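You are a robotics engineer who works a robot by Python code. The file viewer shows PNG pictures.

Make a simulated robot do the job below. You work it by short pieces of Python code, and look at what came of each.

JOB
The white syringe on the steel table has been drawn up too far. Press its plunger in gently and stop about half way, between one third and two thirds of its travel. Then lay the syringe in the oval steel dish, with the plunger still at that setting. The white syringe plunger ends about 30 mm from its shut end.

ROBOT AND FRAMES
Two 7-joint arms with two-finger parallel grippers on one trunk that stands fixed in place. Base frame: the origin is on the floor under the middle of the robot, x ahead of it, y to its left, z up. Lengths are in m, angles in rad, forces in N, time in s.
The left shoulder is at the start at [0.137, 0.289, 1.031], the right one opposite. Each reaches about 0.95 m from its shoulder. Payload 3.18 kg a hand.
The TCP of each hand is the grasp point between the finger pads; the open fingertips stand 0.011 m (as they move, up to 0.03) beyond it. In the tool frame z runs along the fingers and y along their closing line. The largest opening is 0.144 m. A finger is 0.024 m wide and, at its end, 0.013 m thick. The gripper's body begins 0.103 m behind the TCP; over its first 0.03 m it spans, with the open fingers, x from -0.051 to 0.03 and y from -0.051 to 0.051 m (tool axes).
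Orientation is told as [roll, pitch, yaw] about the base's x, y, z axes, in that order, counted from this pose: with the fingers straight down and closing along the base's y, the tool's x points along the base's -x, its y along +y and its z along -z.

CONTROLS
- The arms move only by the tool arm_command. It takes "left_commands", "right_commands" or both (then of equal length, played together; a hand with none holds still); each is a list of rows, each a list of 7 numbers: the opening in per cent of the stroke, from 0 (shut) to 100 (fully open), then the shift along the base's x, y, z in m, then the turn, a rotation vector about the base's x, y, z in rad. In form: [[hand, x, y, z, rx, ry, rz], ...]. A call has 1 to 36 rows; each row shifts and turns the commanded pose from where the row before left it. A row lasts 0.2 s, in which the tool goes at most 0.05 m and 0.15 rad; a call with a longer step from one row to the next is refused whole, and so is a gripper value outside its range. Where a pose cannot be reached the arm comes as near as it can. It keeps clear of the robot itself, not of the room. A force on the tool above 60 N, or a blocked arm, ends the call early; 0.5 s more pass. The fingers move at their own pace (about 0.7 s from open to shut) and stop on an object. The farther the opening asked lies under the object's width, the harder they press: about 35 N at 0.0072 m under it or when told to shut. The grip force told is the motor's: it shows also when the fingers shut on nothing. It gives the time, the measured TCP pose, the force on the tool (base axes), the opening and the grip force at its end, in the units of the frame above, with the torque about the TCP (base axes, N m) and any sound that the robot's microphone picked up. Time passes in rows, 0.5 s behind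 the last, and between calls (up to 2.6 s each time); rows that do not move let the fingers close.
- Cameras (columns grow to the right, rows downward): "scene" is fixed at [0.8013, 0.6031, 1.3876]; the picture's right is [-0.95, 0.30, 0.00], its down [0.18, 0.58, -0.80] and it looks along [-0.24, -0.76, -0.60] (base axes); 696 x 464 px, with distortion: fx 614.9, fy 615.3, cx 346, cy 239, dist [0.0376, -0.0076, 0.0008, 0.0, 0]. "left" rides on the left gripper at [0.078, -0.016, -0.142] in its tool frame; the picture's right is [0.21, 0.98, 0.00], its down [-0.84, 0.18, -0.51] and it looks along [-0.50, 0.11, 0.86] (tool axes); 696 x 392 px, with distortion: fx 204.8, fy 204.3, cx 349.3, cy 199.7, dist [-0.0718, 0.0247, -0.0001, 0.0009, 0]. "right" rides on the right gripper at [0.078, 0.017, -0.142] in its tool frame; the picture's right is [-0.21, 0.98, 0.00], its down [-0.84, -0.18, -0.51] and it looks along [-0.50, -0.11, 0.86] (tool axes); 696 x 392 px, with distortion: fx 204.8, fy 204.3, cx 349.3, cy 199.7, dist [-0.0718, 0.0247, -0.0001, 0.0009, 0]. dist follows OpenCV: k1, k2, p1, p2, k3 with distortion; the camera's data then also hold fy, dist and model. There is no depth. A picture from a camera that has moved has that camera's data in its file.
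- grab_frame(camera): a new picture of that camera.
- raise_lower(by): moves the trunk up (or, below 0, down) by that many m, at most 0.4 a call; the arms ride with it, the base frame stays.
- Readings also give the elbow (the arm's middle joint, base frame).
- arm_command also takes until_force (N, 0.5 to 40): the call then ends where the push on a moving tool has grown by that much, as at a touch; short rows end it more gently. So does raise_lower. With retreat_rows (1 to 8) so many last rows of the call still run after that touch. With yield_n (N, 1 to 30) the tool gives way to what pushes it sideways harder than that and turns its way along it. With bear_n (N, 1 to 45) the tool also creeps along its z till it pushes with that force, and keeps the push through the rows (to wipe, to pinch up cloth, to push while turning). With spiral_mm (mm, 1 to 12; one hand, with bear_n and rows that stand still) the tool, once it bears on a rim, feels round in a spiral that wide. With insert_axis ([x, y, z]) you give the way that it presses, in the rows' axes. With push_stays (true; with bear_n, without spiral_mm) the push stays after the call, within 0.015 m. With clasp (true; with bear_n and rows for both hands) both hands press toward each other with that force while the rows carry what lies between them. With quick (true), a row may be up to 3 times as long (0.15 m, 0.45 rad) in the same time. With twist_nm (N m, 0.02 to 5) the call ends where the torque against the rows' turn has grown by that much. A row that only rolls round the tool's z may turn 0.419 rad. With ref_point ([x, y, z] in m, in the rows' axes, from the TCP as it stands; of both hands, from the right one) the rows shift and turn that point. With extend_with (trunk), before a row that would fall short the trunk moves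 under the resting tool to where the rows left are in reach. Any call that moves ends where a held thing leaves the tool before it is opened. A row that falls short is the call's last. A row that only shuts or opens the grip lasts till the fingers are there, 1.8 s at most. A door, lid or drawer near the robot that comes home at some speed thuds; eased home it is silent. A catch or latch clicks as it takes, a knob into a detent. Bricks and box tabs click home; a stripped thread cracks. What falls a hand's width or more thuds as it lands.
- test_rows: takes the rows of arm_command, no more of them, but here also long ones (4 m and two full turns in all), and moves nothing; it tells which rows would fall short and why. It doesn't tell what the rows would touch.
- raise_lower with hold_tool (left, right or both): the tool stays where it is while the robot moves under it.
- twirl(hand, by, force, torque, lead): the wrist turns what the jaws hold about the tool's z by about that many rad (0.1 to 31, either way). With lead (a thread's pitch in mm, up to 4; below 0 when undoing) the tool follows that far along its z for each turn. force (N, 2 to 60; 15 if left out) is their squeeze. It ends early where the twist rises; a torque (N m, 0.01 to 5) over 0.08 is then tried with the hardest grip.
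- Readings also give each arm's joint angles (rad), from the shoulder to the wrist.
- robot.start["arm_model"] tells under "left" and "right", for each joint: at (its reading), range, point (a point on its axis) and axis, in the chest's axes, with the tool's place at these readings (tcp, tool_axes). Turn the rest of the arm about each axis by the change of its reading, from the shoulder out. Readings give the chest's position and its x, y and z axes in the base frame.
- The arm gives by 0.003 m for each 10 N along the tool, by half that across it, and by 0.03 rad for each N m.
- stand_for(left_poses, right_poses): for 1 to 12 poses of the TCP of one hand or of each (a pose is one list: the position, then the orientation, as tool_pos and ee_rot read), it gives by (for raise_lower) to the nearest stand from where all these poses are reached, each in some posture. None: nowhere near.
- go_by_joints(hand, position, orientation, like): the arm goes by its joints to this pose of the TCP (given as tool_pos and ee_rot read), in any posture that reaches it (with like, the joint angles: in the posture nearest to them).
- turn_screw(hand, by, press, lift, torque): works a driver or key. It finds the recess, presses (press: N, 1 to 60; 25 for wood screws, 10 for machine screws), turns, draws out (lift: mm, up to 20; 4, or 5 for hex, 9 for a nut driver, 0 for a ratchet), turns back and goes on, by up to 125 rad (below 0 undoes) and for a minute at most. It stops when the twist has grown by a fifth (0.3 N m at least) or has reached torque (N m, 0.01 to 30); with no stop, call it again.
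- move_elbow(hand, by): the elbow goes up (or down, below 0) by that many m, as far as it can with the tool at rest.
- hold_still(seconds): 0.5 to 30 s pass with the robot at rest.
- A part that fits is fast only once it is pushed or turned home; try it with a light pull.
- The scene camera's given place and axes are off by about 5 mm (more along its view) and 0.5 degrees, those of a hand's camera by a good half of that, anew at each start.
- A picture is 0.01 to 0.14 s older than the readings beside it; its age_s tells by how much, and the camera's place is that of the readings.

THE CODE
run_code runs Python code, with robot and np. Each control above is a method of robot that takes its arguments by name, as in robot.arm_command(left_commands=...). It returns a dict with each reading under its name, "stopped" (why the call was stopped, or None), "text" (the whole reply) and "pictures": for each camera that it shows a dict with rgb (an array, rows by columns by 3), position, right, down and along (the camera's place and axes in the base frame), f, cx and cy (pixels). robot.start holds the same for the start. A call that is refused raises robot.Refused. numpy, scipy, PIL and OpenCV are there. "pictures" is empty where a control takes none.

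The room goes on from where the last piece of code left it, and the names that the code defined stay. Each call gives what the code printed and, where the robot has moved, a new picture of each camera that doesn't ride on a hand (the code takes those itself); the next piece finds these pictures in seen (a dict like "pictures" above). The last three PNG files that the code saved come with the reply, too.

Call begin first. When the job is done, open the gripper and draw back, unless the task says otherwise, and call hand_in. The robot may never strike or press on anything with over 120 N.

Request:
begin()

```text
The code runs in /workdir/runs/start0.
clock: 0.0
left_tool_pos: [0.6008, 0.2441, 1.0318]
left_ee_rot: [0.0, -0.001, 0.001]
left_force: [-0.3, 0.2, 0.1]
left_moment: [-0.01, 0.0, 0.02]
left_finger_gap: 0.1437
left_finger_force: 0.0
left_joint angles: [2.587, 0.681, -1.691, 1.614, 2.845, -2.253, 1.77]
left_elbow: [0.3921, 0.4936, 1.194]
right_tool_pos: [0.4489, -0.2119, 1.0389]
right_ee_rot: [0.001, 0.0, 0.0]
right_force: [0.6, -0.6, -0.2]
right_moment: [0.01, 0.0, -0.01]
right_finger_gap: 0.1434
right_finger_force: 0.1
right_joint angles: [2.585, 0.78, -1.436, 2.068, -1.772, 2.299, -2.581]
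right_elbow: [0.3701, -0.5218, 1.1873]
trunk travel left (down, up): [-0.118, 0.251]
chest position: [0.1186, 0.0003, 1.0396]
chest axes: [[0.907, 0.0, -0.4212], [0.0, 1.0, 0.0], [0.4212, 0.0, 0.907]]
at 0 s; pictures: scene
```

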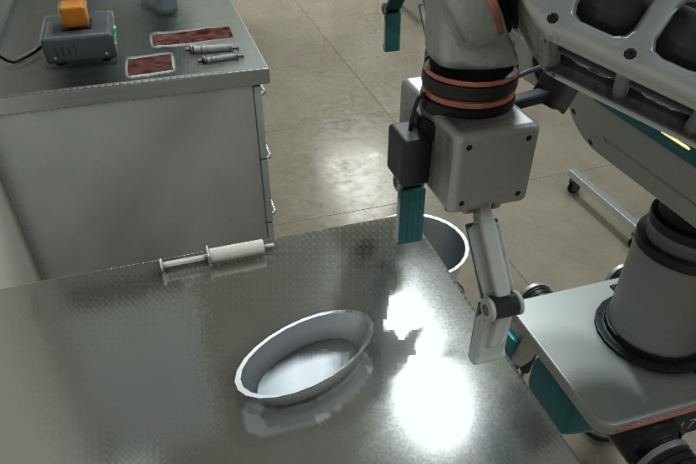

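```python
from PIL import Image
import cv2
print(robot.start.keys())
for k,v in robot.start.items():
    if k not in('pictures','text'): print(k,v)
def sv(p,name,s=1):
    im=Image.fromarray(p['rgb']); 
    if s!=1: im=im.resize((im.width*s,im.height*s),Image.LANCZOS)
    im.save(name)
pics={}
for c in ['left','right','scene']:
    r=robot.grab_frame(camera=c)
    p=r['pictures'][c]; pics[c]=p
    print({k:v for k,v in p.items() if k!='rgb'})
    sv(p,c+'.png',2)
```

```text
dict_keys(['stopped', 'text', 'clock', 'left_tool_pos', 'left_ee_rot', 'left_force', 'left_moment', 'left_finger_gap', 'left_finger_force', 'left_joint angles', 'left_elbow', 'right_tool_pos', 'right_ee_rot', 'right_force', 'right_moment', 'right_finger_gap', 'right_finger_force', 'right_joint angles', 'right_elbow', 'trunk travel left (down, up)', 'chest position', 'chest axes', 'pictures', 'arm_model'])
stopped None
clock 0.0
left_tool_pos [0.6008, 0.2441, 1.0318]
left_ee_rot [0.0, -0.001, 0.001]
left_force [-0.3, 0.2, 0.1]
left_moment [-0.01, 0.0, 0.02]
left_finger_gap 0.1437
left_finger_force 0.0
left_joint angles [2.587, 0.681, -1.691, 1.614, 2.845, -2.253, 1.77]
left_elbow [0.3921, 0.4936, 1.194]
right_tool_pos [0.4489, -0.2119, 1.0389]
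right_ee_rot [0.001, 0.0, 0.0]
right_force [0.6, -0.6, -0.2]
right_moment [0.01, 0.0, -0.01]
right_finger_gap 0.1434
right_finger_force 0.1
right_joint angles [2.585, 0.78, -1.436, 2.068, -1.772, 2.299, -2.581]
right_elbow [0.3701, -0.5218, 1.1873]
trunk travel left (down, up) [-0.118, 0.251]
chest position [0.1186, 0.0003, 1.0396]
chest axes [[0.907, 0.0, -0.4212], [0.0, 1.0, 0.0], [0.4212, 0.0, 0.907]]
arm_model {'left': {'at': [2.58588, 0.68138, -1.69175, 1.61408, 2.84419, -2.25322, 1.76907], 'range': [[-1.15192, 2.96706], [-0.40143, 2.56563], [-2.56563, 2.56563], [0.03491, 2.51327], [-2.86234, 2.86234], [-2.86234, 2.86234], [-3.00197, 3.00197]], 'point': [[0.02, 0.2156, 0.0], [0.02, 0.2886, 0.0], [0.0648, 0.3574, 0.0721], [0.1827, 0.4937, 0.2548], [0.2406, 0.4266, 0.3232], [0.3353, 0.2444, 0.4234], [0.3585, 0.2444, 0.3735]], 'axis': [[0.0, -1.0, 0.0], [-0.8495, 0.0, 0.5276], [-0.4097, -0.6299, -0.6598], [0.8032, 0.0937, -0.5883], [-0.4143, 0.7975, -0.4386], [-0.9808, 0.1701, 0.0953], [-0.4218, 0.0003, 0.9067]], 'slides': [False, False, False, False, False, False, False], 'tcp': [0.4411, 0.2443, 0.1958], 'tool_axes': [[-0.9067, -0.0007, -0.4218], [-0.0005, 1.0, -0.0005], [0.4218, -0.0003, -0.9067]]}, 'right': {'at': [2.58536, 0.78034, -1.43588, 2.06839, -1.77099, 2.29842, -2.58064], 'range': [[-1.15192, 2.96706], [-0.40143, 2.56563], [-2.56563, 2.56563], [0.03491, 2.51327], [-2.86234, 2.86234], [-2.86234, 2.86234], [-3.00197, 3.00197]], 'point': [[0.02, -0.2156, 0.0], [0.02, -0.2886, 0.0], [0.061, -0.3654, 0.0659], [0.1646, -0.5226, 0.2404], [0.1834, -0.4288, 0.2986], [0.1934, -0.2107, 0.3659], [0.2166, -0.2107, 0.316]], 'axis': [[0.0, -1.0, 0.0], [0.8492, 0.0, -0.528], [0.3753, -0.7035, 0.6035], [-0.8915, -0.0956, 0.4429], [0.0439, 0.9546, 0.2945], [-0.2071, 0.7332,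 -0.6476], [0.4212, 0.0001, -0.907]], 'slides': [False, False, False, False, False, False, False], 'tcp': [0.2991, -0.2107, 0.1382], 'tool_axes': [[-0.907, 0.0001, -0.4212], [0.0, 1.0, 0.0001], [0.4212, 0.0001, -0.907]]}}
{'position': array([0.5226, 0.2271, 1.1732]), 'right': array([-0.2095,  0.9778,  0.0013]), 'down': array([0.8423, 0.1797, 0.5081]), 'along': array([ 0.4966,  0.1075, -0.8612]), 'f': 204.8, 'cx': 349.3, 'cy': 199.7, 'fy': 204.3, 'dist': array([-0.0718,  0.0247, -0.0001,  0.0009,  0.    ]), 'model': 'radial', 'age_s': 0.024}
{'position': array([ 0.3699, -0.1934,  1.1811]), 'right': array([ 2.089e-01,  9.780e-01, -1.000e-04]), 'down': array([ 0.8431, -0.1801,  0.5068]), 'along': array([ 0.4955, -0.1061, -0.862 ]), 'f': 204.8, 'cx': 349.3, 'cy': 199.7, 'fy': 204.3, 'dist': array([-0.0718,  0.0247, -0.0001,  0.0009,  0.    ]), 'model': 'radial', 'age_s': 0.032}
{'position': array([0.8013, 0.6031, 1.3876]), 'right': array([-0.954 ,  0.2999,  0.    ]), 'down': array([ 0.1809,  0.5755, -0.7976]), 'along': array([-0.2392, -0.7608, -0.6033]), 'f': 614.9, 'cx': 346.0, 'cy': 239.0, 'fy': 615.3, 'dist': array([ 0.0376, -0.0076,  0.0008,  0.    ,  0.    ]), 'model': 'radial', 'age_s': 0.042}
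at 0 s; pictures: left.png, right.png, scene.png
```

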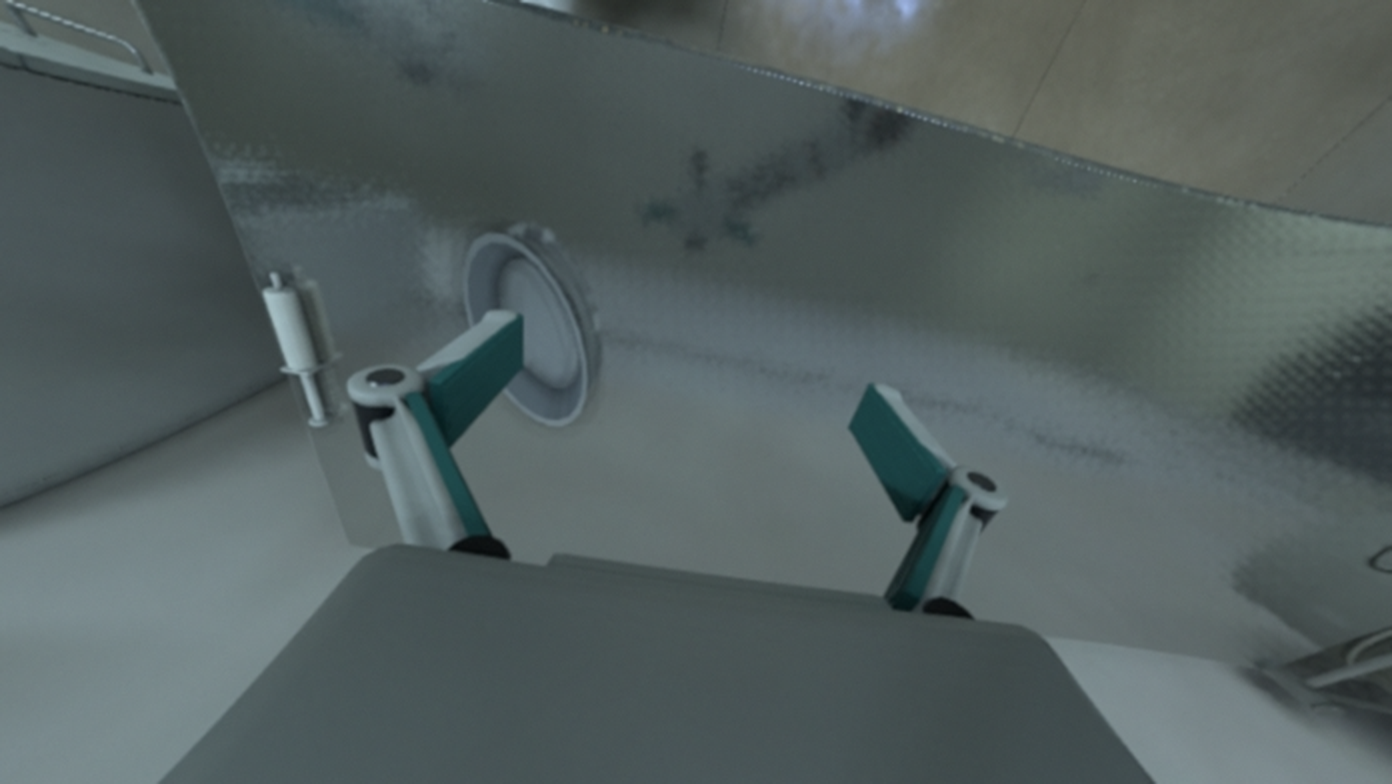

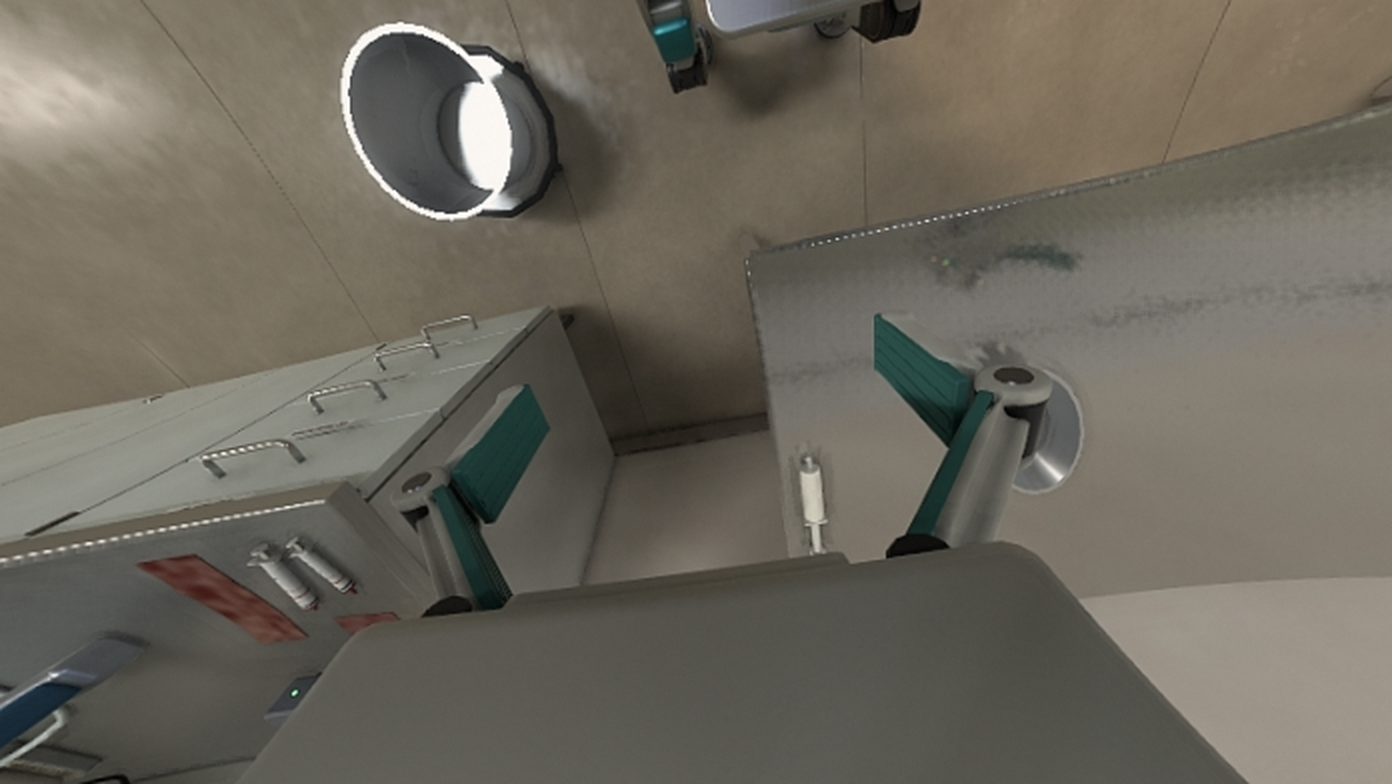

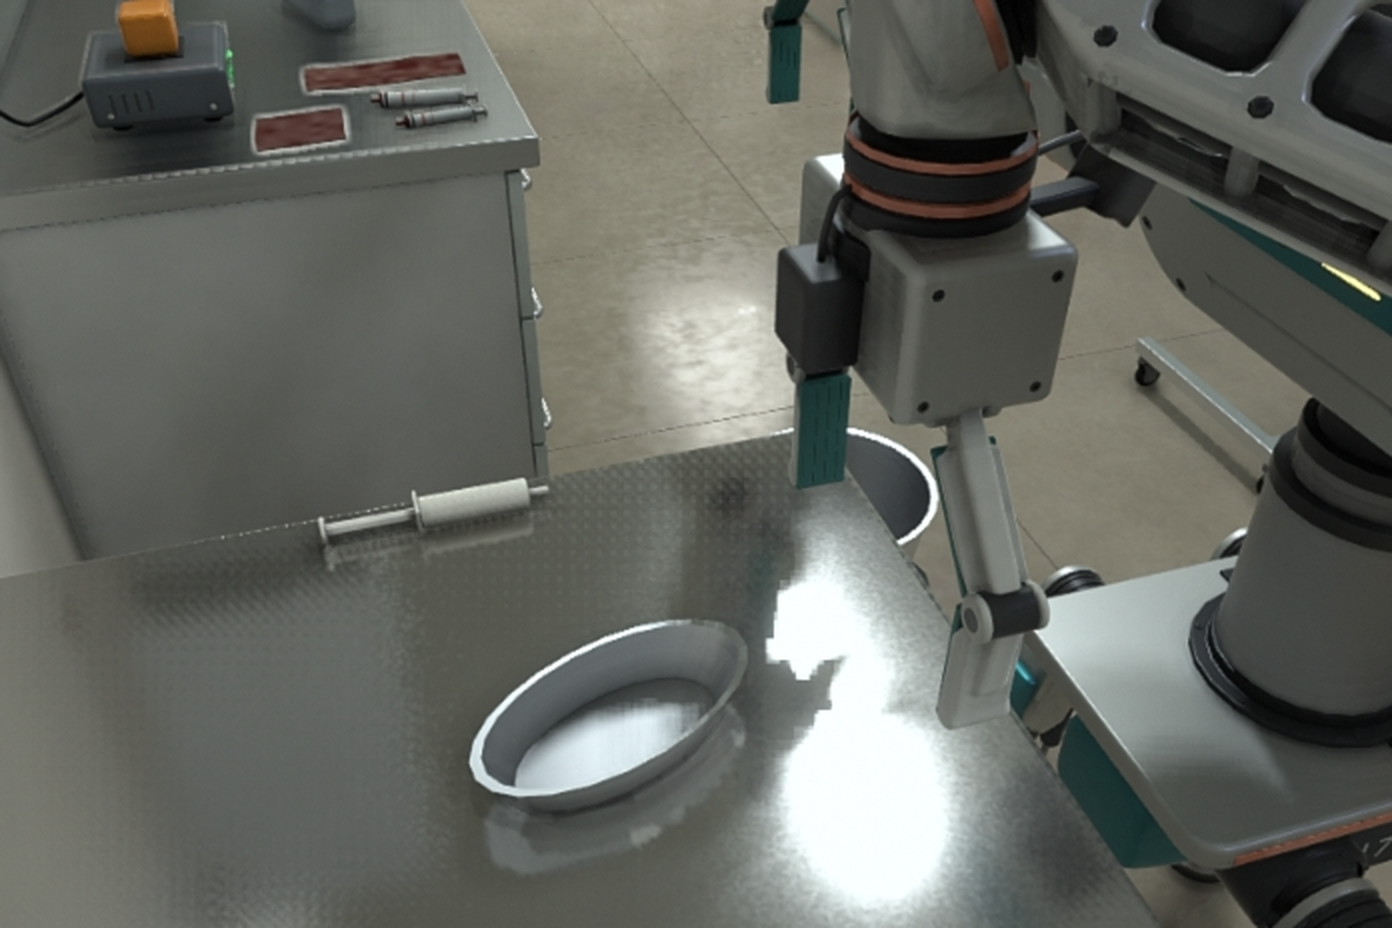

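```python
from scipy.spatial.transform import Rotation as R
np.set_printoptions(precision=4,suppress=True)
def Kd(p):
    return np.array([[p['f'],0,p['cx']],[0,p.get('fy',p['f']),p['cy']],[0,0,1.]]),np.array(p['dist'],float)
def ray(p,u,v):
    K,d=Kd(p)
    x,y=cv2.undistortPointsIter(np.array([[[u,v]]],float),K,d,None,None,(3,100,1e-9))[0,0]
    r=x*np.array(p['right'])+y*np.array(p['down'])+np.array(p['along'])
    return np.array(p['position']),r/np.linalg.norm(r)
def proj(p,X):
    K,d=Kd(p)
    X=np.atleast_2d(X)-p['position']
    c=np.stack([X@p['right'],X@p['down'],X@p['along']],1)
    return cv2.projectPoints(c,np.zeros(3),np.zeros(3),K,d)[0][:,0]
def tri(*obs):
    A=np.zeros((3,3));b=np.zeros(3);rs=[]
    for p,u,v in obs:
        o,r=ray(p,u,v);M=np.eye(3)-np.outer(r,r);A+=M;b+=M@o;rs.append((o,M))
    X=np.linalg.solve(A,b)
    return X,[round(float(np.linalg.norm(M@(X-o))),4) for o,M in rs]
def onz(p,u,v,z):
    o,r=ray(p,u,v);return o+r*(z-o[2])/r[2]
def crop(p,box,s,name=None,gain=1):
    im=Image.fromarray(p['rgb']).crop(box); im=im.resize((im.width*s,im.height*s),Image.BICUBIC)
    if name: im.save(name)
    return im
S,L,Rr=pics['scene'],pics['left'],pics['right']
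h=lambda a,b:(a/2-.25,b/2-.25)
print('thumb',tri((S,*h(322,531)),(L,*h(319,421))))
print('flange',tri((S,*h(417,511)),(L,*h(303,369)),(Rr,*h(815,522))))
print('bend',tri((S,*h(528,493)),(L,*h(280,293))))
print('tip',tri((S,*h(548,490)),(L,*h(275,275)),(Rr,*h(808,455))))
print('corner',tri((S,*h(822,425)),(Rr,*h(748,257))))
crop(S,(145,220,290,295),9,'a.png')
crop(L,(110,120,190,230),9,'b.png')
crop(Rr,(380,215,430,285),12,'c.png')
```

```text
thumb (array([ 0.8502, -0.141 ,  0.8101]), [0.0031, 0.0031])
flange (array([ 0.7806, -0.1328,  0.8189]), [0.0032, 0.0051, 0.0021])
bend (array([ 0.6988, -0.1322,  0.8168]), [0.0029, 0.0029])
tip (array([ 0.682 , -0.1336,  0.8135]), [0.0045, 0.002, 0.003])
corner (array([ 0.4485, -0.1658,  0.8086]), [0.0014, 0.0014])
at 0 s; pictures: a.png, b.png, c.png
```

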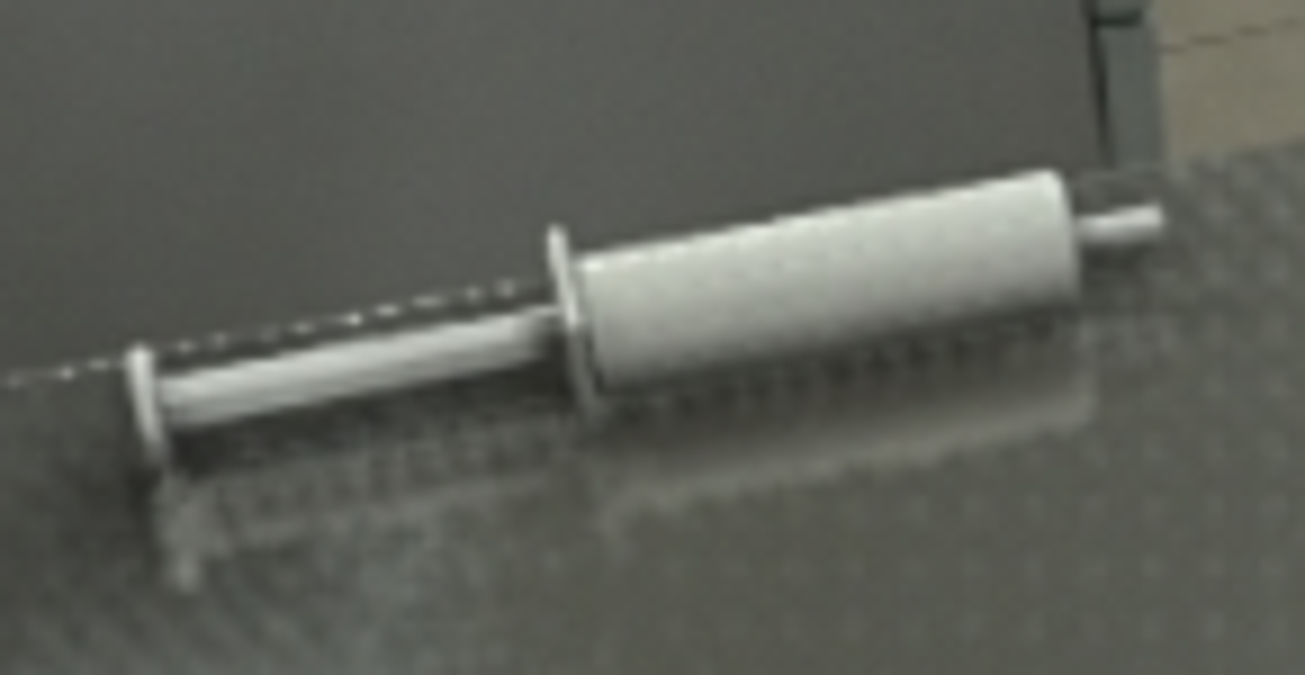

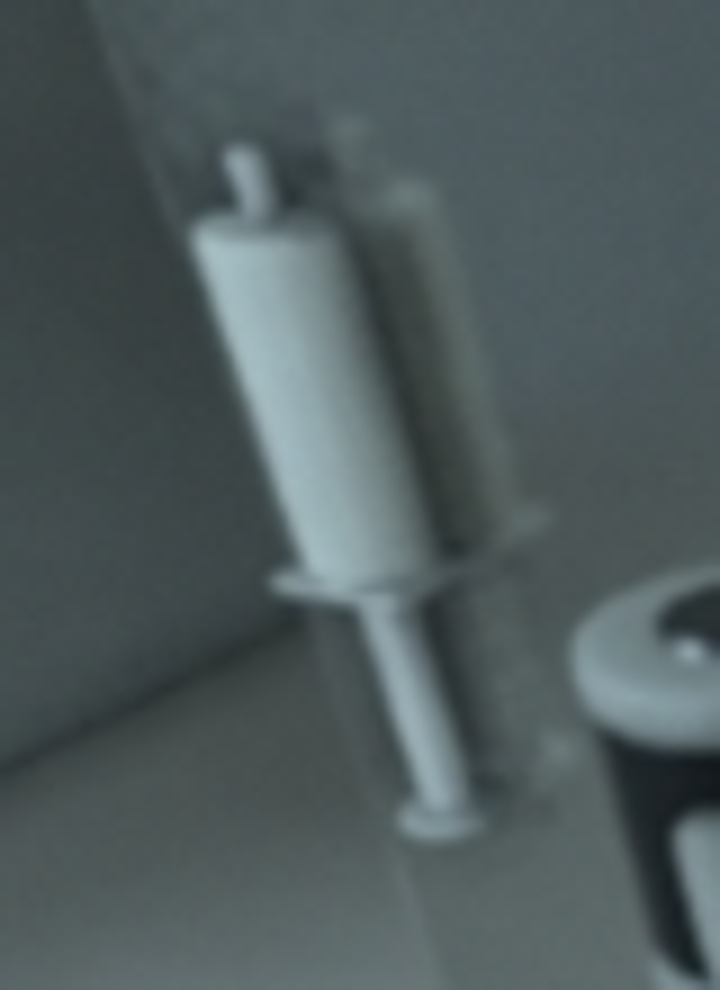

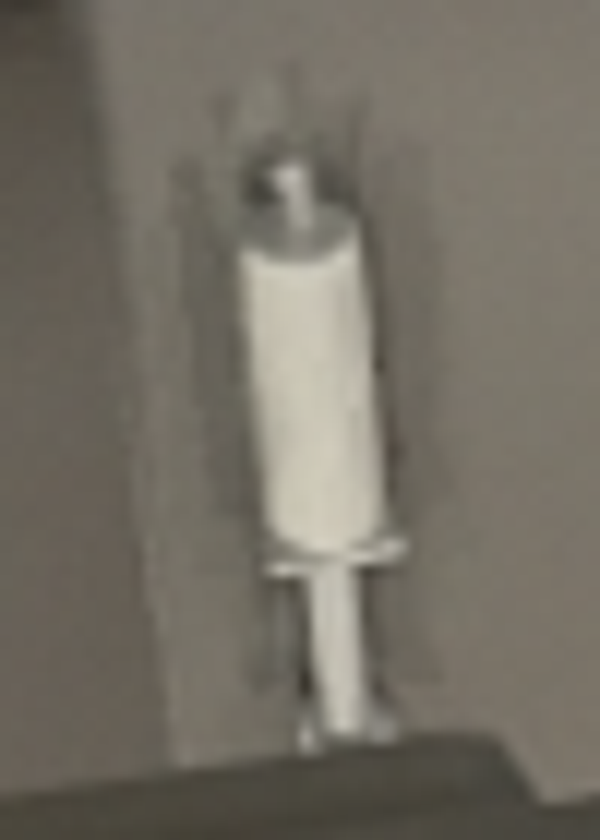

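```python
R0=np.diag([-1.,1,-1])
st=dict(robot.start)
def upd(r):
    for k,v in r.items():
        if k!='pictures': st[k]=v
    return r
def pose(hd): return np.array(st[hd+'_tool_pos'],float),R.from_euler('xyz',st[hd+'_ee_rot'])
grip={'left':100,'right':100}
def rows_to(hd,pos=None,rot=None,g=None,step=0.03,astep=0.1,n=None):
    p,r=pose(hd)
    d=np.zeros(3) if pos is None else np.array(pos,float)-p
    if rot is None: w=np.zeros(3)
    else:
        if not isinstance(rot,R): rot=R.from_euler('xyz',rot)
        w=(rot*r.inv()).as_rotvec()
    if n is None: n=max(1,int(np.ceil(max(np.linalg.norm(d)/step,np.linalg.norm(w)/astep))))
    if g is None: g=grip[hd]
    return [[float(g),*map(float,d/n),*map(float,w/n)] for _ in range(n)]
def show(hd):
    print(hd,'pos',st[hd+'_tool_pos'],'rot',st[hd+'_ee_rot'],'F',st[hd+'_force'],'M',st[hd+'_moment'],'gap',st[hd+'_finger_gap'],'gf',st[hd+'_finger_force'],'q',st[hd+'_joint angles'],'elb',st[hd+'_elbow'],'stopped',st['stopped'])
def cmd(hd,rows,**kw):
    r=upd(robot.arm_command(**{hd+'_commands':rows},**kw)); grip[hd]=rows[-1][0]; show(hd); return r
def move(hd,pos=None,rot=None,g=None,step=0.03,astep=0.1,n=None,**kw):
    return cmd(hd,rows_to(hd,pos,rot,g,step,astep,n),**kw)
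def grab(c): return robot.grab_frame(camera=c)['pictures'][c]
print(robot.test_rows(right_commands=rows_to('right',[0.755,-0.135,0.95],n=1)+[[100,0,0,-0.135,0,0,0]])['text'])
for z in (0.835,0.845):
  print(z,[onz(S,*h(*uv),z) for uv in [(472,765),(745,650),(600,640),(640,770)]])
  print(z,[onz(L,*h(*uv),z) for uv in [(555,425),(495,233),(466,300),(588,350)]])
```

```text
right hand would fall short: row 1, 2 (row 1: joint 7 at its end (1 is at the shoulder); short by 0.028 m and 0.0 rad; another posture of the arm reaches the last pose; with extend_with the robot looks for a place from which the rows are in reach)
0.835 [array([0.7825, 0.1258, 0.835 ]), array([0.6043, 0.0864, 0.835 ]), array([0.689 , 0.0505, 0.835 ]), array([0.6925, 0.1581, 0.835 ])]
0.835 [array([0.7765, 0.1339, 0.835 ]), array([0.6013, 0.0794, 0.835 ]), array([0.6619, 0.053 , 0.835 ]), array([0.6874, 0.1606, 0.835 ])]
0.845 [array([0.7829, 0.1344, 0.845 ]), array([0.6078, 0.0958, 0.845 ]), array([0.6911, 0.0605, 0.845 ]), array([0.6945, 0.1661, 0.845 ])]
0.845 [array([0.769 , 0.1366, 0.845 ]), array([0.599 , 0.0838, 0.845 ]), array([0.6578, 0.0582, 0.845 ]), array([0.6825, 0.1626, 0.845 ])]
at 0 s; pictures: scene
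```

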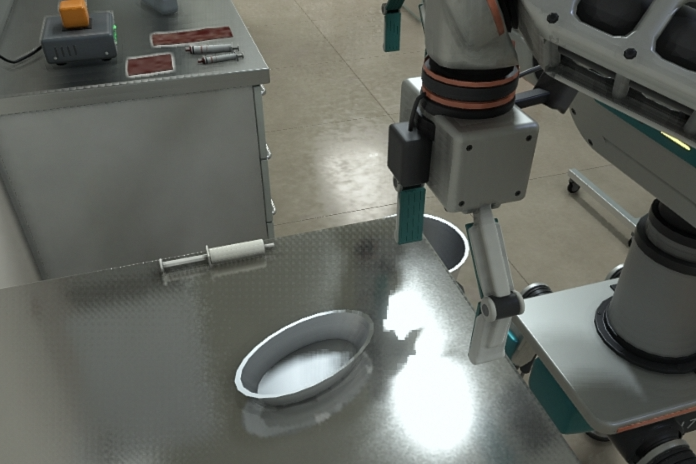

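```python
from scipy.optimize import least_squares
AM=robot.start['arm_model']
def fk(hd,q,full=False):
    m=AM[hd];Rm=np.eye(3);t=np.zeros(3);pts=[]
    for i in range(7):
        a=np.array(m['axis'][i]);a=a/np.linalg.norm(a);p=np.array(m['point'][i])
        pts.append(Rm@p+t)
        Ri=R.from_rotvec(a*(q[i]-m['at'][i])).as_matrix()
        t=Rm@(p-Ri@p)+t;Rm=Rm@Ri
    C=np.array(st['chest axes']).T;c=np.array(st['chest position'])
    P=C@(Rm@np.array(m['tcp'])+t)+c
    T=C@Rm@np.array(m['tool_axes']).T
    rot=R.from_matrix(T@R0.T)
    if full: return P,rot,[C@p+c for p in pts]
    return P,rot
for hd in('left','right'):
    P,r,pts=fk(hd,st[hd+'_joint angles'],True);print(P,r.as_euler('xyz'),pts)
def ik(hd,pos,rot,q0,w=0.01):
    if not isinstance(rot,R): rot=R.from_euler('xyz',rot)
    rg=np.array(AM[hd]['range'])
    def f(q):
        P,r=fk(hd,q);return np.r_[(P-pos)*3,(r*rot.inv()).as_rotvec(),w*(q-q0)]
    s=least_squares(f,np.clip(q0,rg[:,0]+.06,rg[:,1]-.06),bounds=(rg[:,0]+.05,rg[:,1]-.05))
    return s.x,np.linalg.norm(s.fun[:6])
rng=np.random.default_rng(0)
def sols(hd,pos,rot,n=25):
    rg=np.array(AM[hd]['range'])
    for i in range(n):
        q,e=ik(hd,np.array(pos),rot,rng.uniform(rg[:,0],rg[:,1]),0.001)
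        if e<0.003: print(q.round(2),'elb',fk(hd,q,True)[2][3].round(2),'margin',np.min(np.r_[q-rg[:,0],rg[:,1]-q]).round(2))
sols('right',[0.755,-0.135,0.815],[0,0,0],30)
for yaw in (0,0.3):
  for pit in (0,-0.3):
    print(yaw,pit,robot.test_rows(right_commands=rows_to('right',[0.70,-0.135,0.95],[0,pit,yaw],n=1)+[[100,0.055,0,-0.135,0,0,0]])['text'])
```

```text
[0.601  0.2442 1.0322] [-0.0012 -0.0016  0.001 ] [array([0.1367, 0.2159, 1.0312]), array([0.1367, 0.2889, 1.0312]), array([0.2077, 0.3577, 1.0778]), array([0.3915, 0.4939, 1.1941]), array([0.4727, 0.4267, 1.2319]), array([0.6006, 0.2445, 1.2832]), array([0.6007, 0.2444, 1.2281])]
[ 0.4483 -0.2104  1.0389] [-0.0004 -0.0001 -0.0003] [array([ 0.1367, -0.2153,  1.0312]), array([ 0.1367, -0.2883,  1.0312]), array([ 0.2017, -0.3651,  1.0737]), array([ 0.3693, -0.5222,  1.1883]), array([ 0.4109, -0.4284,  1.2331]), array([ 0.4483, -0.2103,  1.2899]), array([ 0.4484, -0.2103,  1.2349])]
[ 2.14  0.25 -1.72  1.04 -1.99  1.86 -2.95] elb [ 0.49 -0.35  1.07] margin 0.05
[ 2.24  0.23 -1.94  1.04 -1.73  1.71 -2.91] elb [ 0.49 -0.34  1.1 ] margin 0.09
[ 2.    0.25 -1.44  1.04  2.2  -2.07  1.48] elb [ 0.5  -0.35  1.03] margin 0.66
[ 2.34  0.18 -2.16  1.05 -1.47  1.57 -2.91] elb [ 0.49 -0.33  1.13] margin 0.09
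[ 1.66  0.06 -0.67  1.04  1.99 -2.81  1.85] elb [ 0.49 -0.29  0.93] margin 0.05
[ 1.82  0.19 -1.05  1.04  2.06 -2.39  1.64] elb [ 0.5  -0.33  0.98] margin 0.47
0 0 every row is in reach
0 -0.3 every row is in reach
0.3 0 right hand would fall short: row 1, 2 (row 1: joint 7 at its end (1 is at the shoulder); short by 0.057 m and 0.07 rad; another posture of the arm reaches the last pose; with extend_with the robot looks for a place from which the rows are in reach)
0.3 -0.3 every row is in reach
at 0 s; pictures: scene
```

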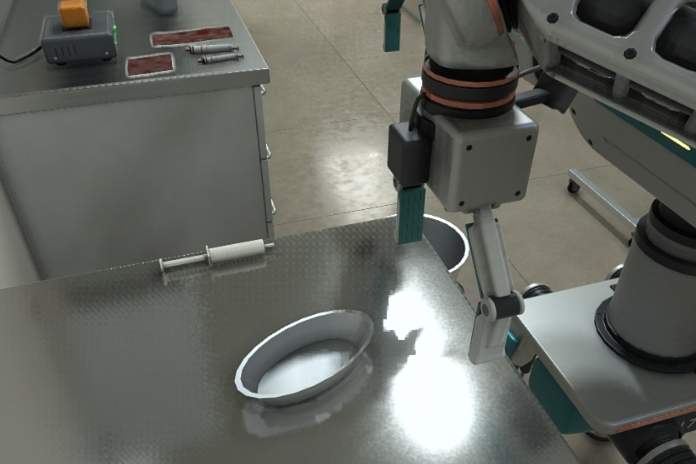

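```python
def rr(psi,tilt): return R.from_euler('z',psi)*R.from_euler('y',-tilt)*R.from_euler('z',np.pi)
q0=np.array(st['right_joint angles']);q0[6]+=np.pi
for tilt in (0,0.15,0.3):
    print(tilt)
    for nm,pos,psi in [('A',[0.755,-0.135,0.835],0),('Aup',[0.755,-0.135,0.95],0),('B',[0.56,-0.1,0.95],np.pi/2),('C',[0.69,0.107,0.84],0.27),('Cup',[0.69,0.107,0.93],0.27)]:
        q,e=ik('right',np.array(pos),rr(psi,tilt),q0,0.003);print(nm,q.round(2),round(e,4),fk('right',q,True)[2][3].round(2))
rows=[[100,0,0,0,0,0,-np.pi/12]]*12
print(robot.test_rows(right_commands=rows)['text'])
```

```text
0
A [ 2.16  0.25 -1.71  1.04 -2.    1.9   0.16] 0.0 [ 0.49 -0.35  1.08]
Aup [ 2.35  0.18 -1.74  0.89 -1.96  2.1  -0.02] 0.0001 [ 0.48 -0.32  1.15]
B [ 2.43  0.45 -1.63  1.77 -1.82  1.98 -0.91] 0.0 [ 0.45 -0.42  1.17]
C [ 2.16 -0.3  -1.7   0.66 -1.96  1.93  0.06] 0.0001 [ 0.47 -0.15  1.08]
Cup [ 2.27 -0.35 -1.58  0.52 -2.11  2.15 -0.12] 0.0095 [ 0.46 -0.13  1.12]
0.15
A [ 2.15  0.34 -1.67  1.26 -2.09  1.78  0.36] 0.0 [ 0.49 -0.38  1.08]
Aup [ 2.34  0.29 -1.68  1.14 -2.02  1.95  0.2 ] 0.0 [ 0.48 -0.36  1.15]
B [ 2.35  0.54 -1.54  1.82 -1.79  1.89 -0.87] 0.0 [ 0.44 -0.45  1.14]
C [ 2.16 -0.17 -1.66  0.98 -2.04  1.77  0.33] 0.0 [ 0.49 -0.2   1.08]
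Cup [ 2.32 -0.21 -1.64  0.87 -1.98  1.9   0.19] 0.0001 [ 0.47 -0.18  1.14]
0.3
A [ 2.14  0.41 -1.65  1.44 -2.21  1.68  0.54] 0.0 [ 0.48 -0.41  1.08]
Aup [ 2.33  0.38 -1.64  1.34 -2.11  1.84  0.39] 0.0 [ 0.47 -0.39  1.14]
B [ 2.27  0.64 -1.45  1.87 -1.75  1.79 -0.84] 0.0 [ 0.44 -0.48  1.11]
C [ 2.15 -0.09 -1.64  1.2  -2.16  1.67  0.54] 0.0 [ 0.49 -0.23  1.08]
Cup [ 2.31 -0.11 -1.6   1.12 -2.07  1.77  0.42] 0.0 [ 0.48 -0.22  1.14]
every row is in reach
at 0 s; pictures: scene
```

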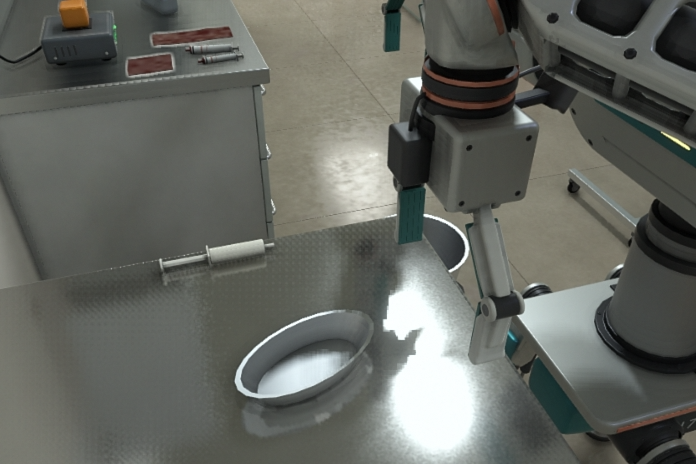

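```python
cmd('right',[[100,0,0,0,0,0,-np.pi/16]]*16)
TILT=0.15
move('right',[0.755,-0.135,0.94],rr(0,TILT),step=0.025)
p1=grab('right');sv(p1,'a.png',2);print(p1['position'])
```

```text
right pos [0.4487, -0.2117, 1.0388] rot [-0.003, 0.003, 3.14] F [-0.3, 0.3, -0.1] M [0.02, 0.0, -0.02] gap 0.1443 gf 0.1 q [2.417, 0.75, -1.227, 2.07, -1.969, 2.51, 0.496] elb [0.3955, -0.5143, 1.1519] stopped None
right pos [0.7549, -0.134, 0.941] rot [0.001, 0.141, -3.141] F [0.9, 0.1, -0.7] M [0.03, 0.0, -0.01] gap 0.1437 gf 0.1 q [2.218, 0.293, -1.489, 1.141, -2.264, 2.094, 0.136] elb [0.4844, -0.3626, 1.1125] stopped None
[ 0.8121 -0.1513  1.0914]
at 7 s; pictures: scene, a.png
```

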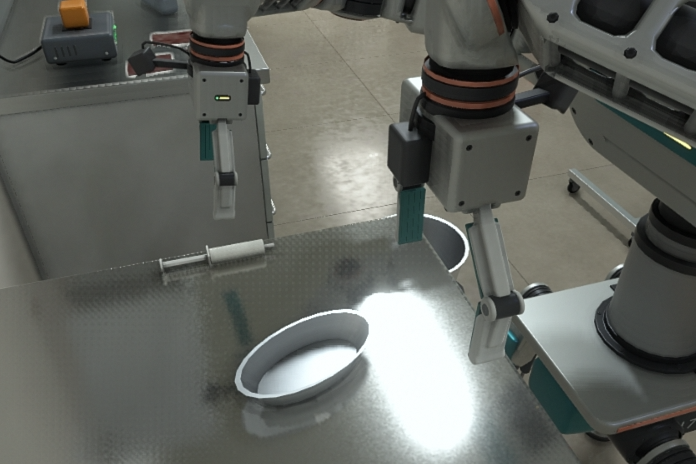

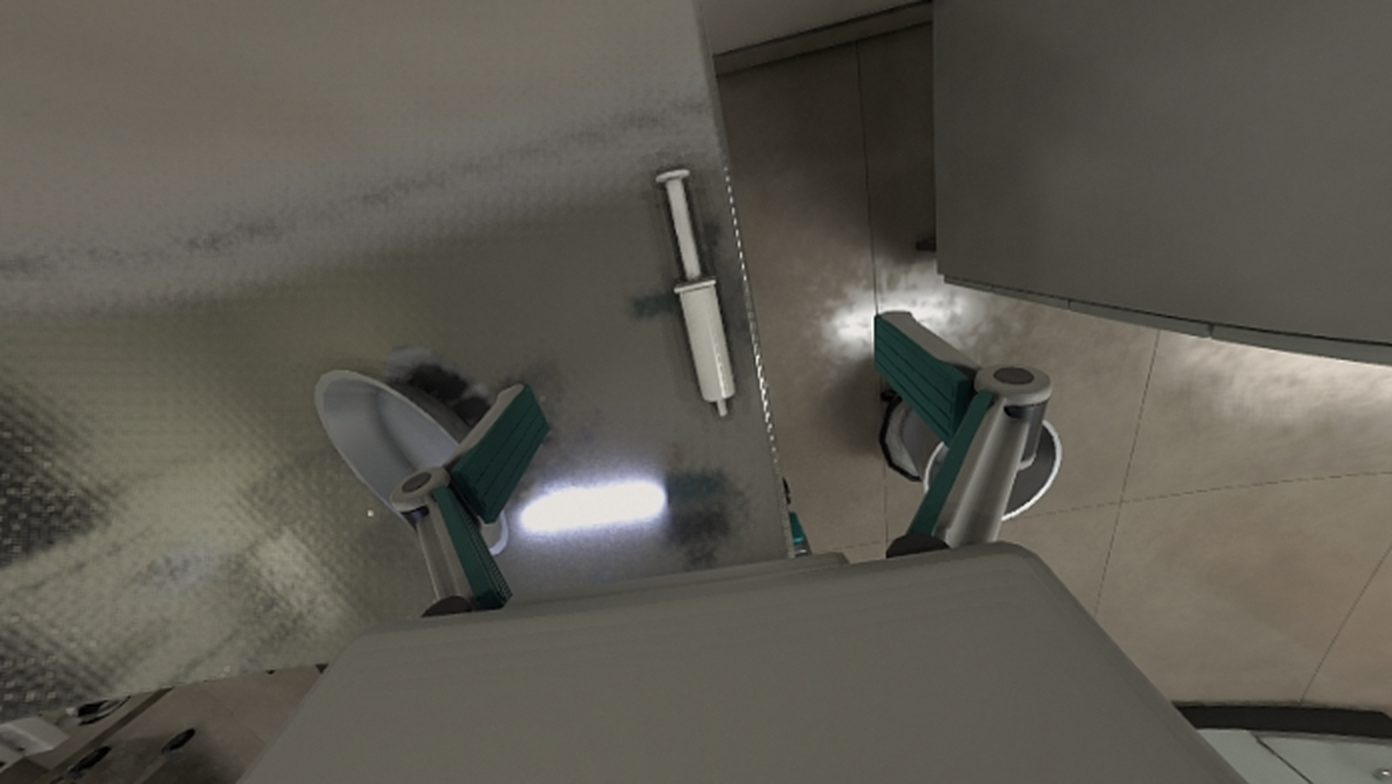

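```python
move('right',[0.755,0.0,0.93],rr(0,TILT),step=0.025)
p2=grab('right');sv(p2,'a.png',2)
move('right',[0.755,-0.20,0.90],rr(0,TILT),step=0.025)
p3=grab('right');sv(p3,'b.png',2)
move('right',[0.765,-0.135,0.88],rr(0,TILT),g=40,step=0.02,n=6)
p4=grab('right');sv(p4,'c.png',2)
```

```text
right pos [0.7546, -0.0, 0.9305] rot [0.001, 0.157, -3.141] F [0.5, 0.5, 0.4] M [-0.03, -0.01, -0.01] gap 0.1437 gf 0.0 q [2.213, -0.047, -1.496, 0.845, -2.264, 2.044, 0.208] elb [0.4914, -0.2378, 1.1105] stopped None
right pos [0.7542, -0.1979, 0.899] rot [0.001, 0.149, -3.139] F [0.5, 0.3, -0.1] M [-0.04, -0.05, 0.0] gap 0.1437 gf 0.2 q [2.157, 0.457, -1.499, 1.276, -2.258, 2.016, 0.147] elb [0.471, -0.4222, 1.0854] stopped None
right pos [0.7666, -0.1359, 0.8785] rot [0.003, 0.147, -3.139] F [0.4, 0.1, 0.5] M [-0.01, 0.0, 0.01] gap 0.0581 gf 0.0 q [2.124, 0.305, -1.503, 1.161, -2.269, 1.979, 0.201] elb [0.4906, -0.3697, 1.0783] stopped None
at 13 s; pictures: scene, a.png, b.png, c.png
```

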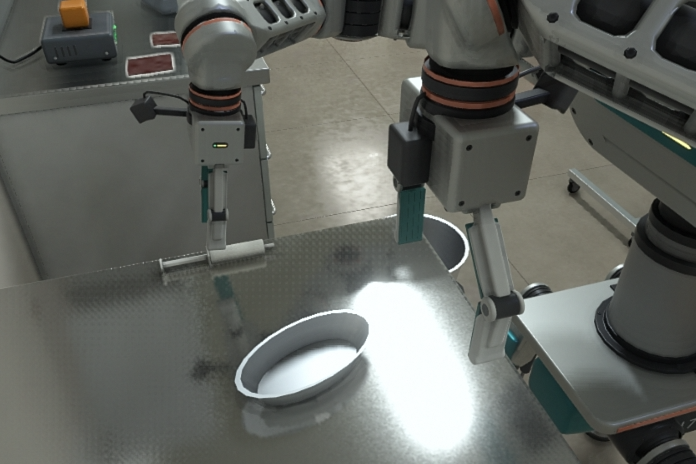

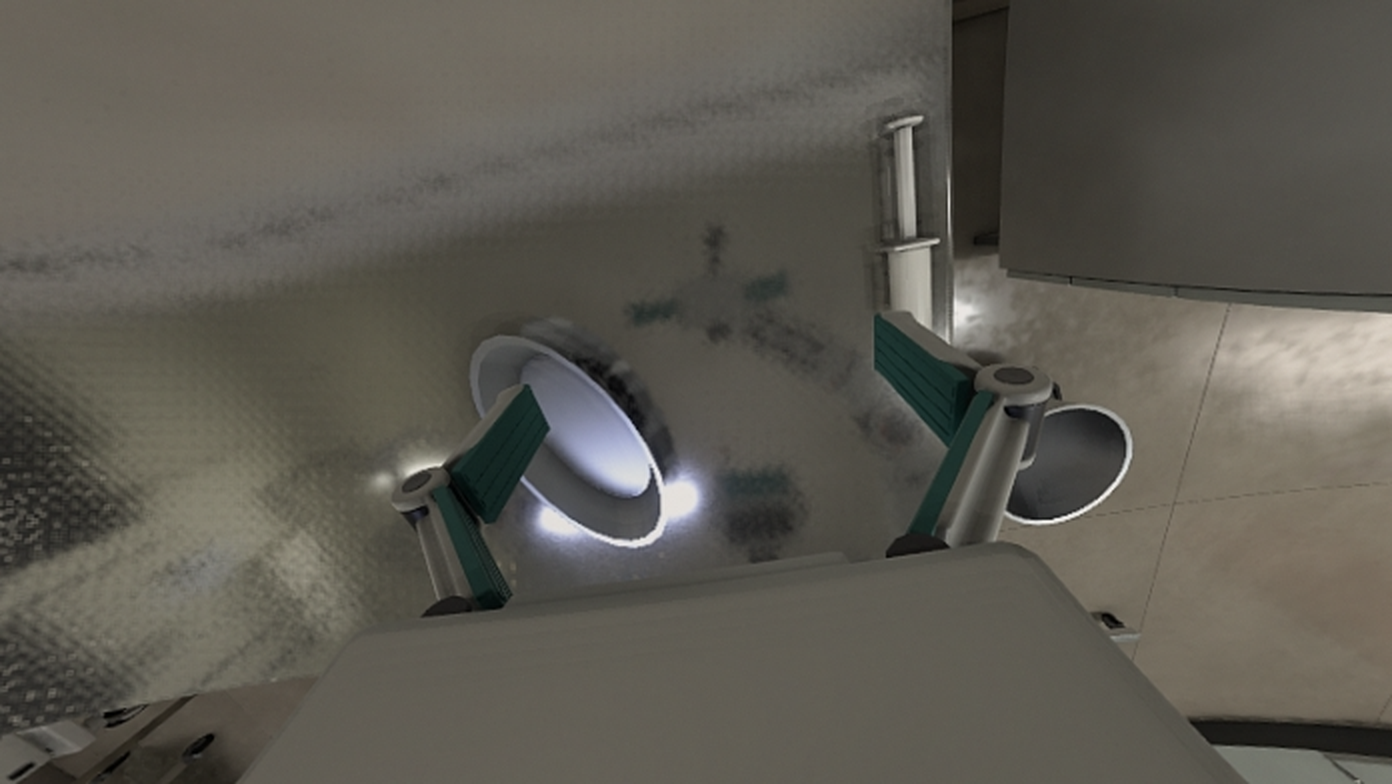

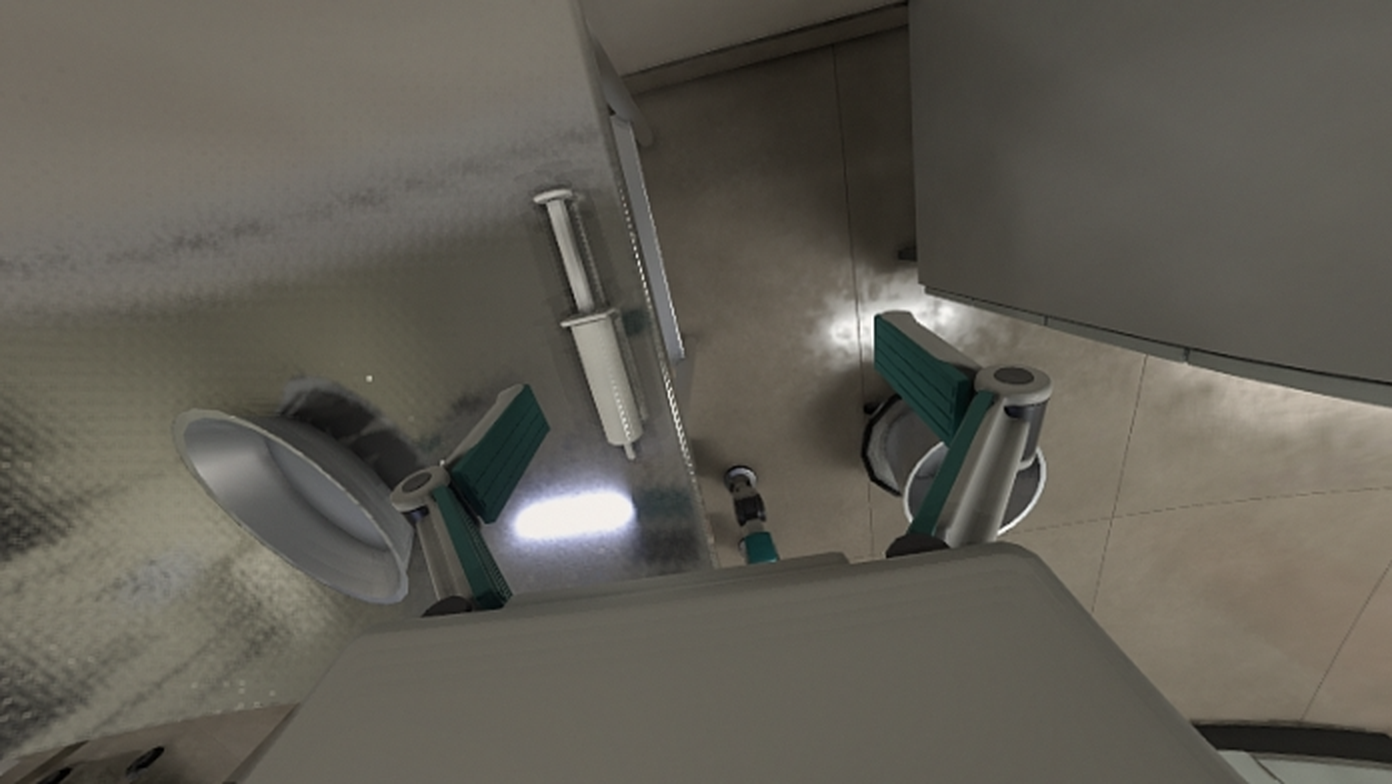

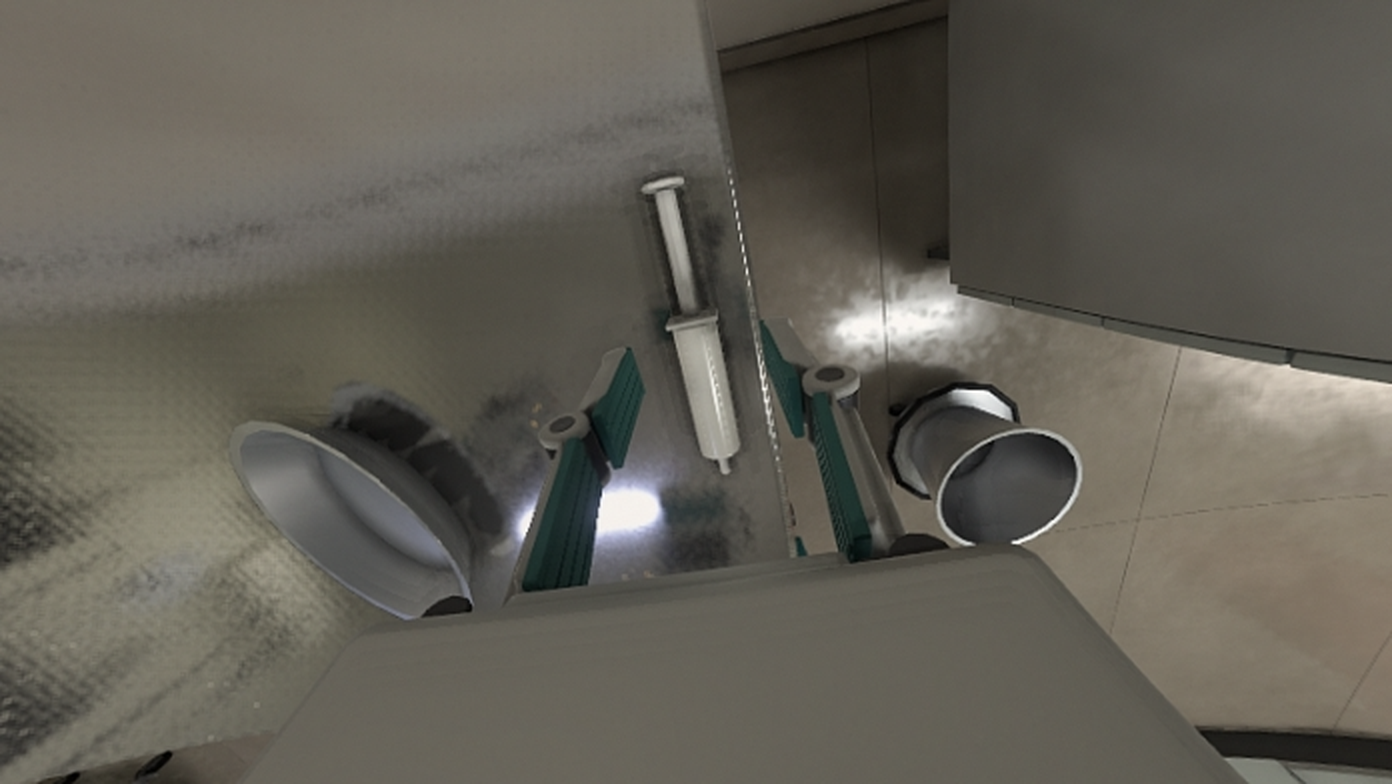

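```python
print('thumb',tri((p1,*h(673,177)),(p2,*h(904,123)),(p3,*h(553,197)),(p4,*h(663,185))))
print('flange',tri((p1,*h(695,286)),(p2,*h(907,246)),(p3,*h(588,318)),(p4,*h(692,321))))
print('tip',tri((p1,*h(723,414)),(p3,*h(632,457)),(p4,*h(727,472))))
# fingertips
def tool_frame(hd):
    p,r=pose(hd);return p,r.as_matrix()@R0
P,T=tool_frame('right')
for nm,uv,y in [('l',(629,348),-0.029),('r',(760,320),0.029)]:
    o,r=ray(p4,*h(*uv));o=T.T@(o-P);r=T.T@r
    print(nm,o+r*(y-o[1])/r[1],o+r*(0.012-o[0])/r[0])
ims=[crop(p1,(310,75,390,245),6),crop(p2,(415,45,495,215),6),crop(p3,(255,80,335,250),6),crop(p4,(305,75,385,245),6)]
Image.fromarray(np.hstack([np.array(i) for i in ims])).save('a.png')
```

```text
thumb (array([ 0.8495, -0.1332,  0.8106]), [0.0014, 0.0009, 0.0013, 0.0012])
flange (array([ 0.7815, -0.1326,  0.8094]), [0.0012, 0.0011, 0.0015, 0.0012])
tip (array([ 0.6875, -0.1348,  0.8157]), [0.0006, 0.0009, 0.0014])
l [ 0.0132 -0.029   0.0286] [ 0.012  -0.0299  0.0318]
r [0.02   0.029  0.0123] [0.012  0.0307 0.0337]
at 13 s; pictures: a.png
```

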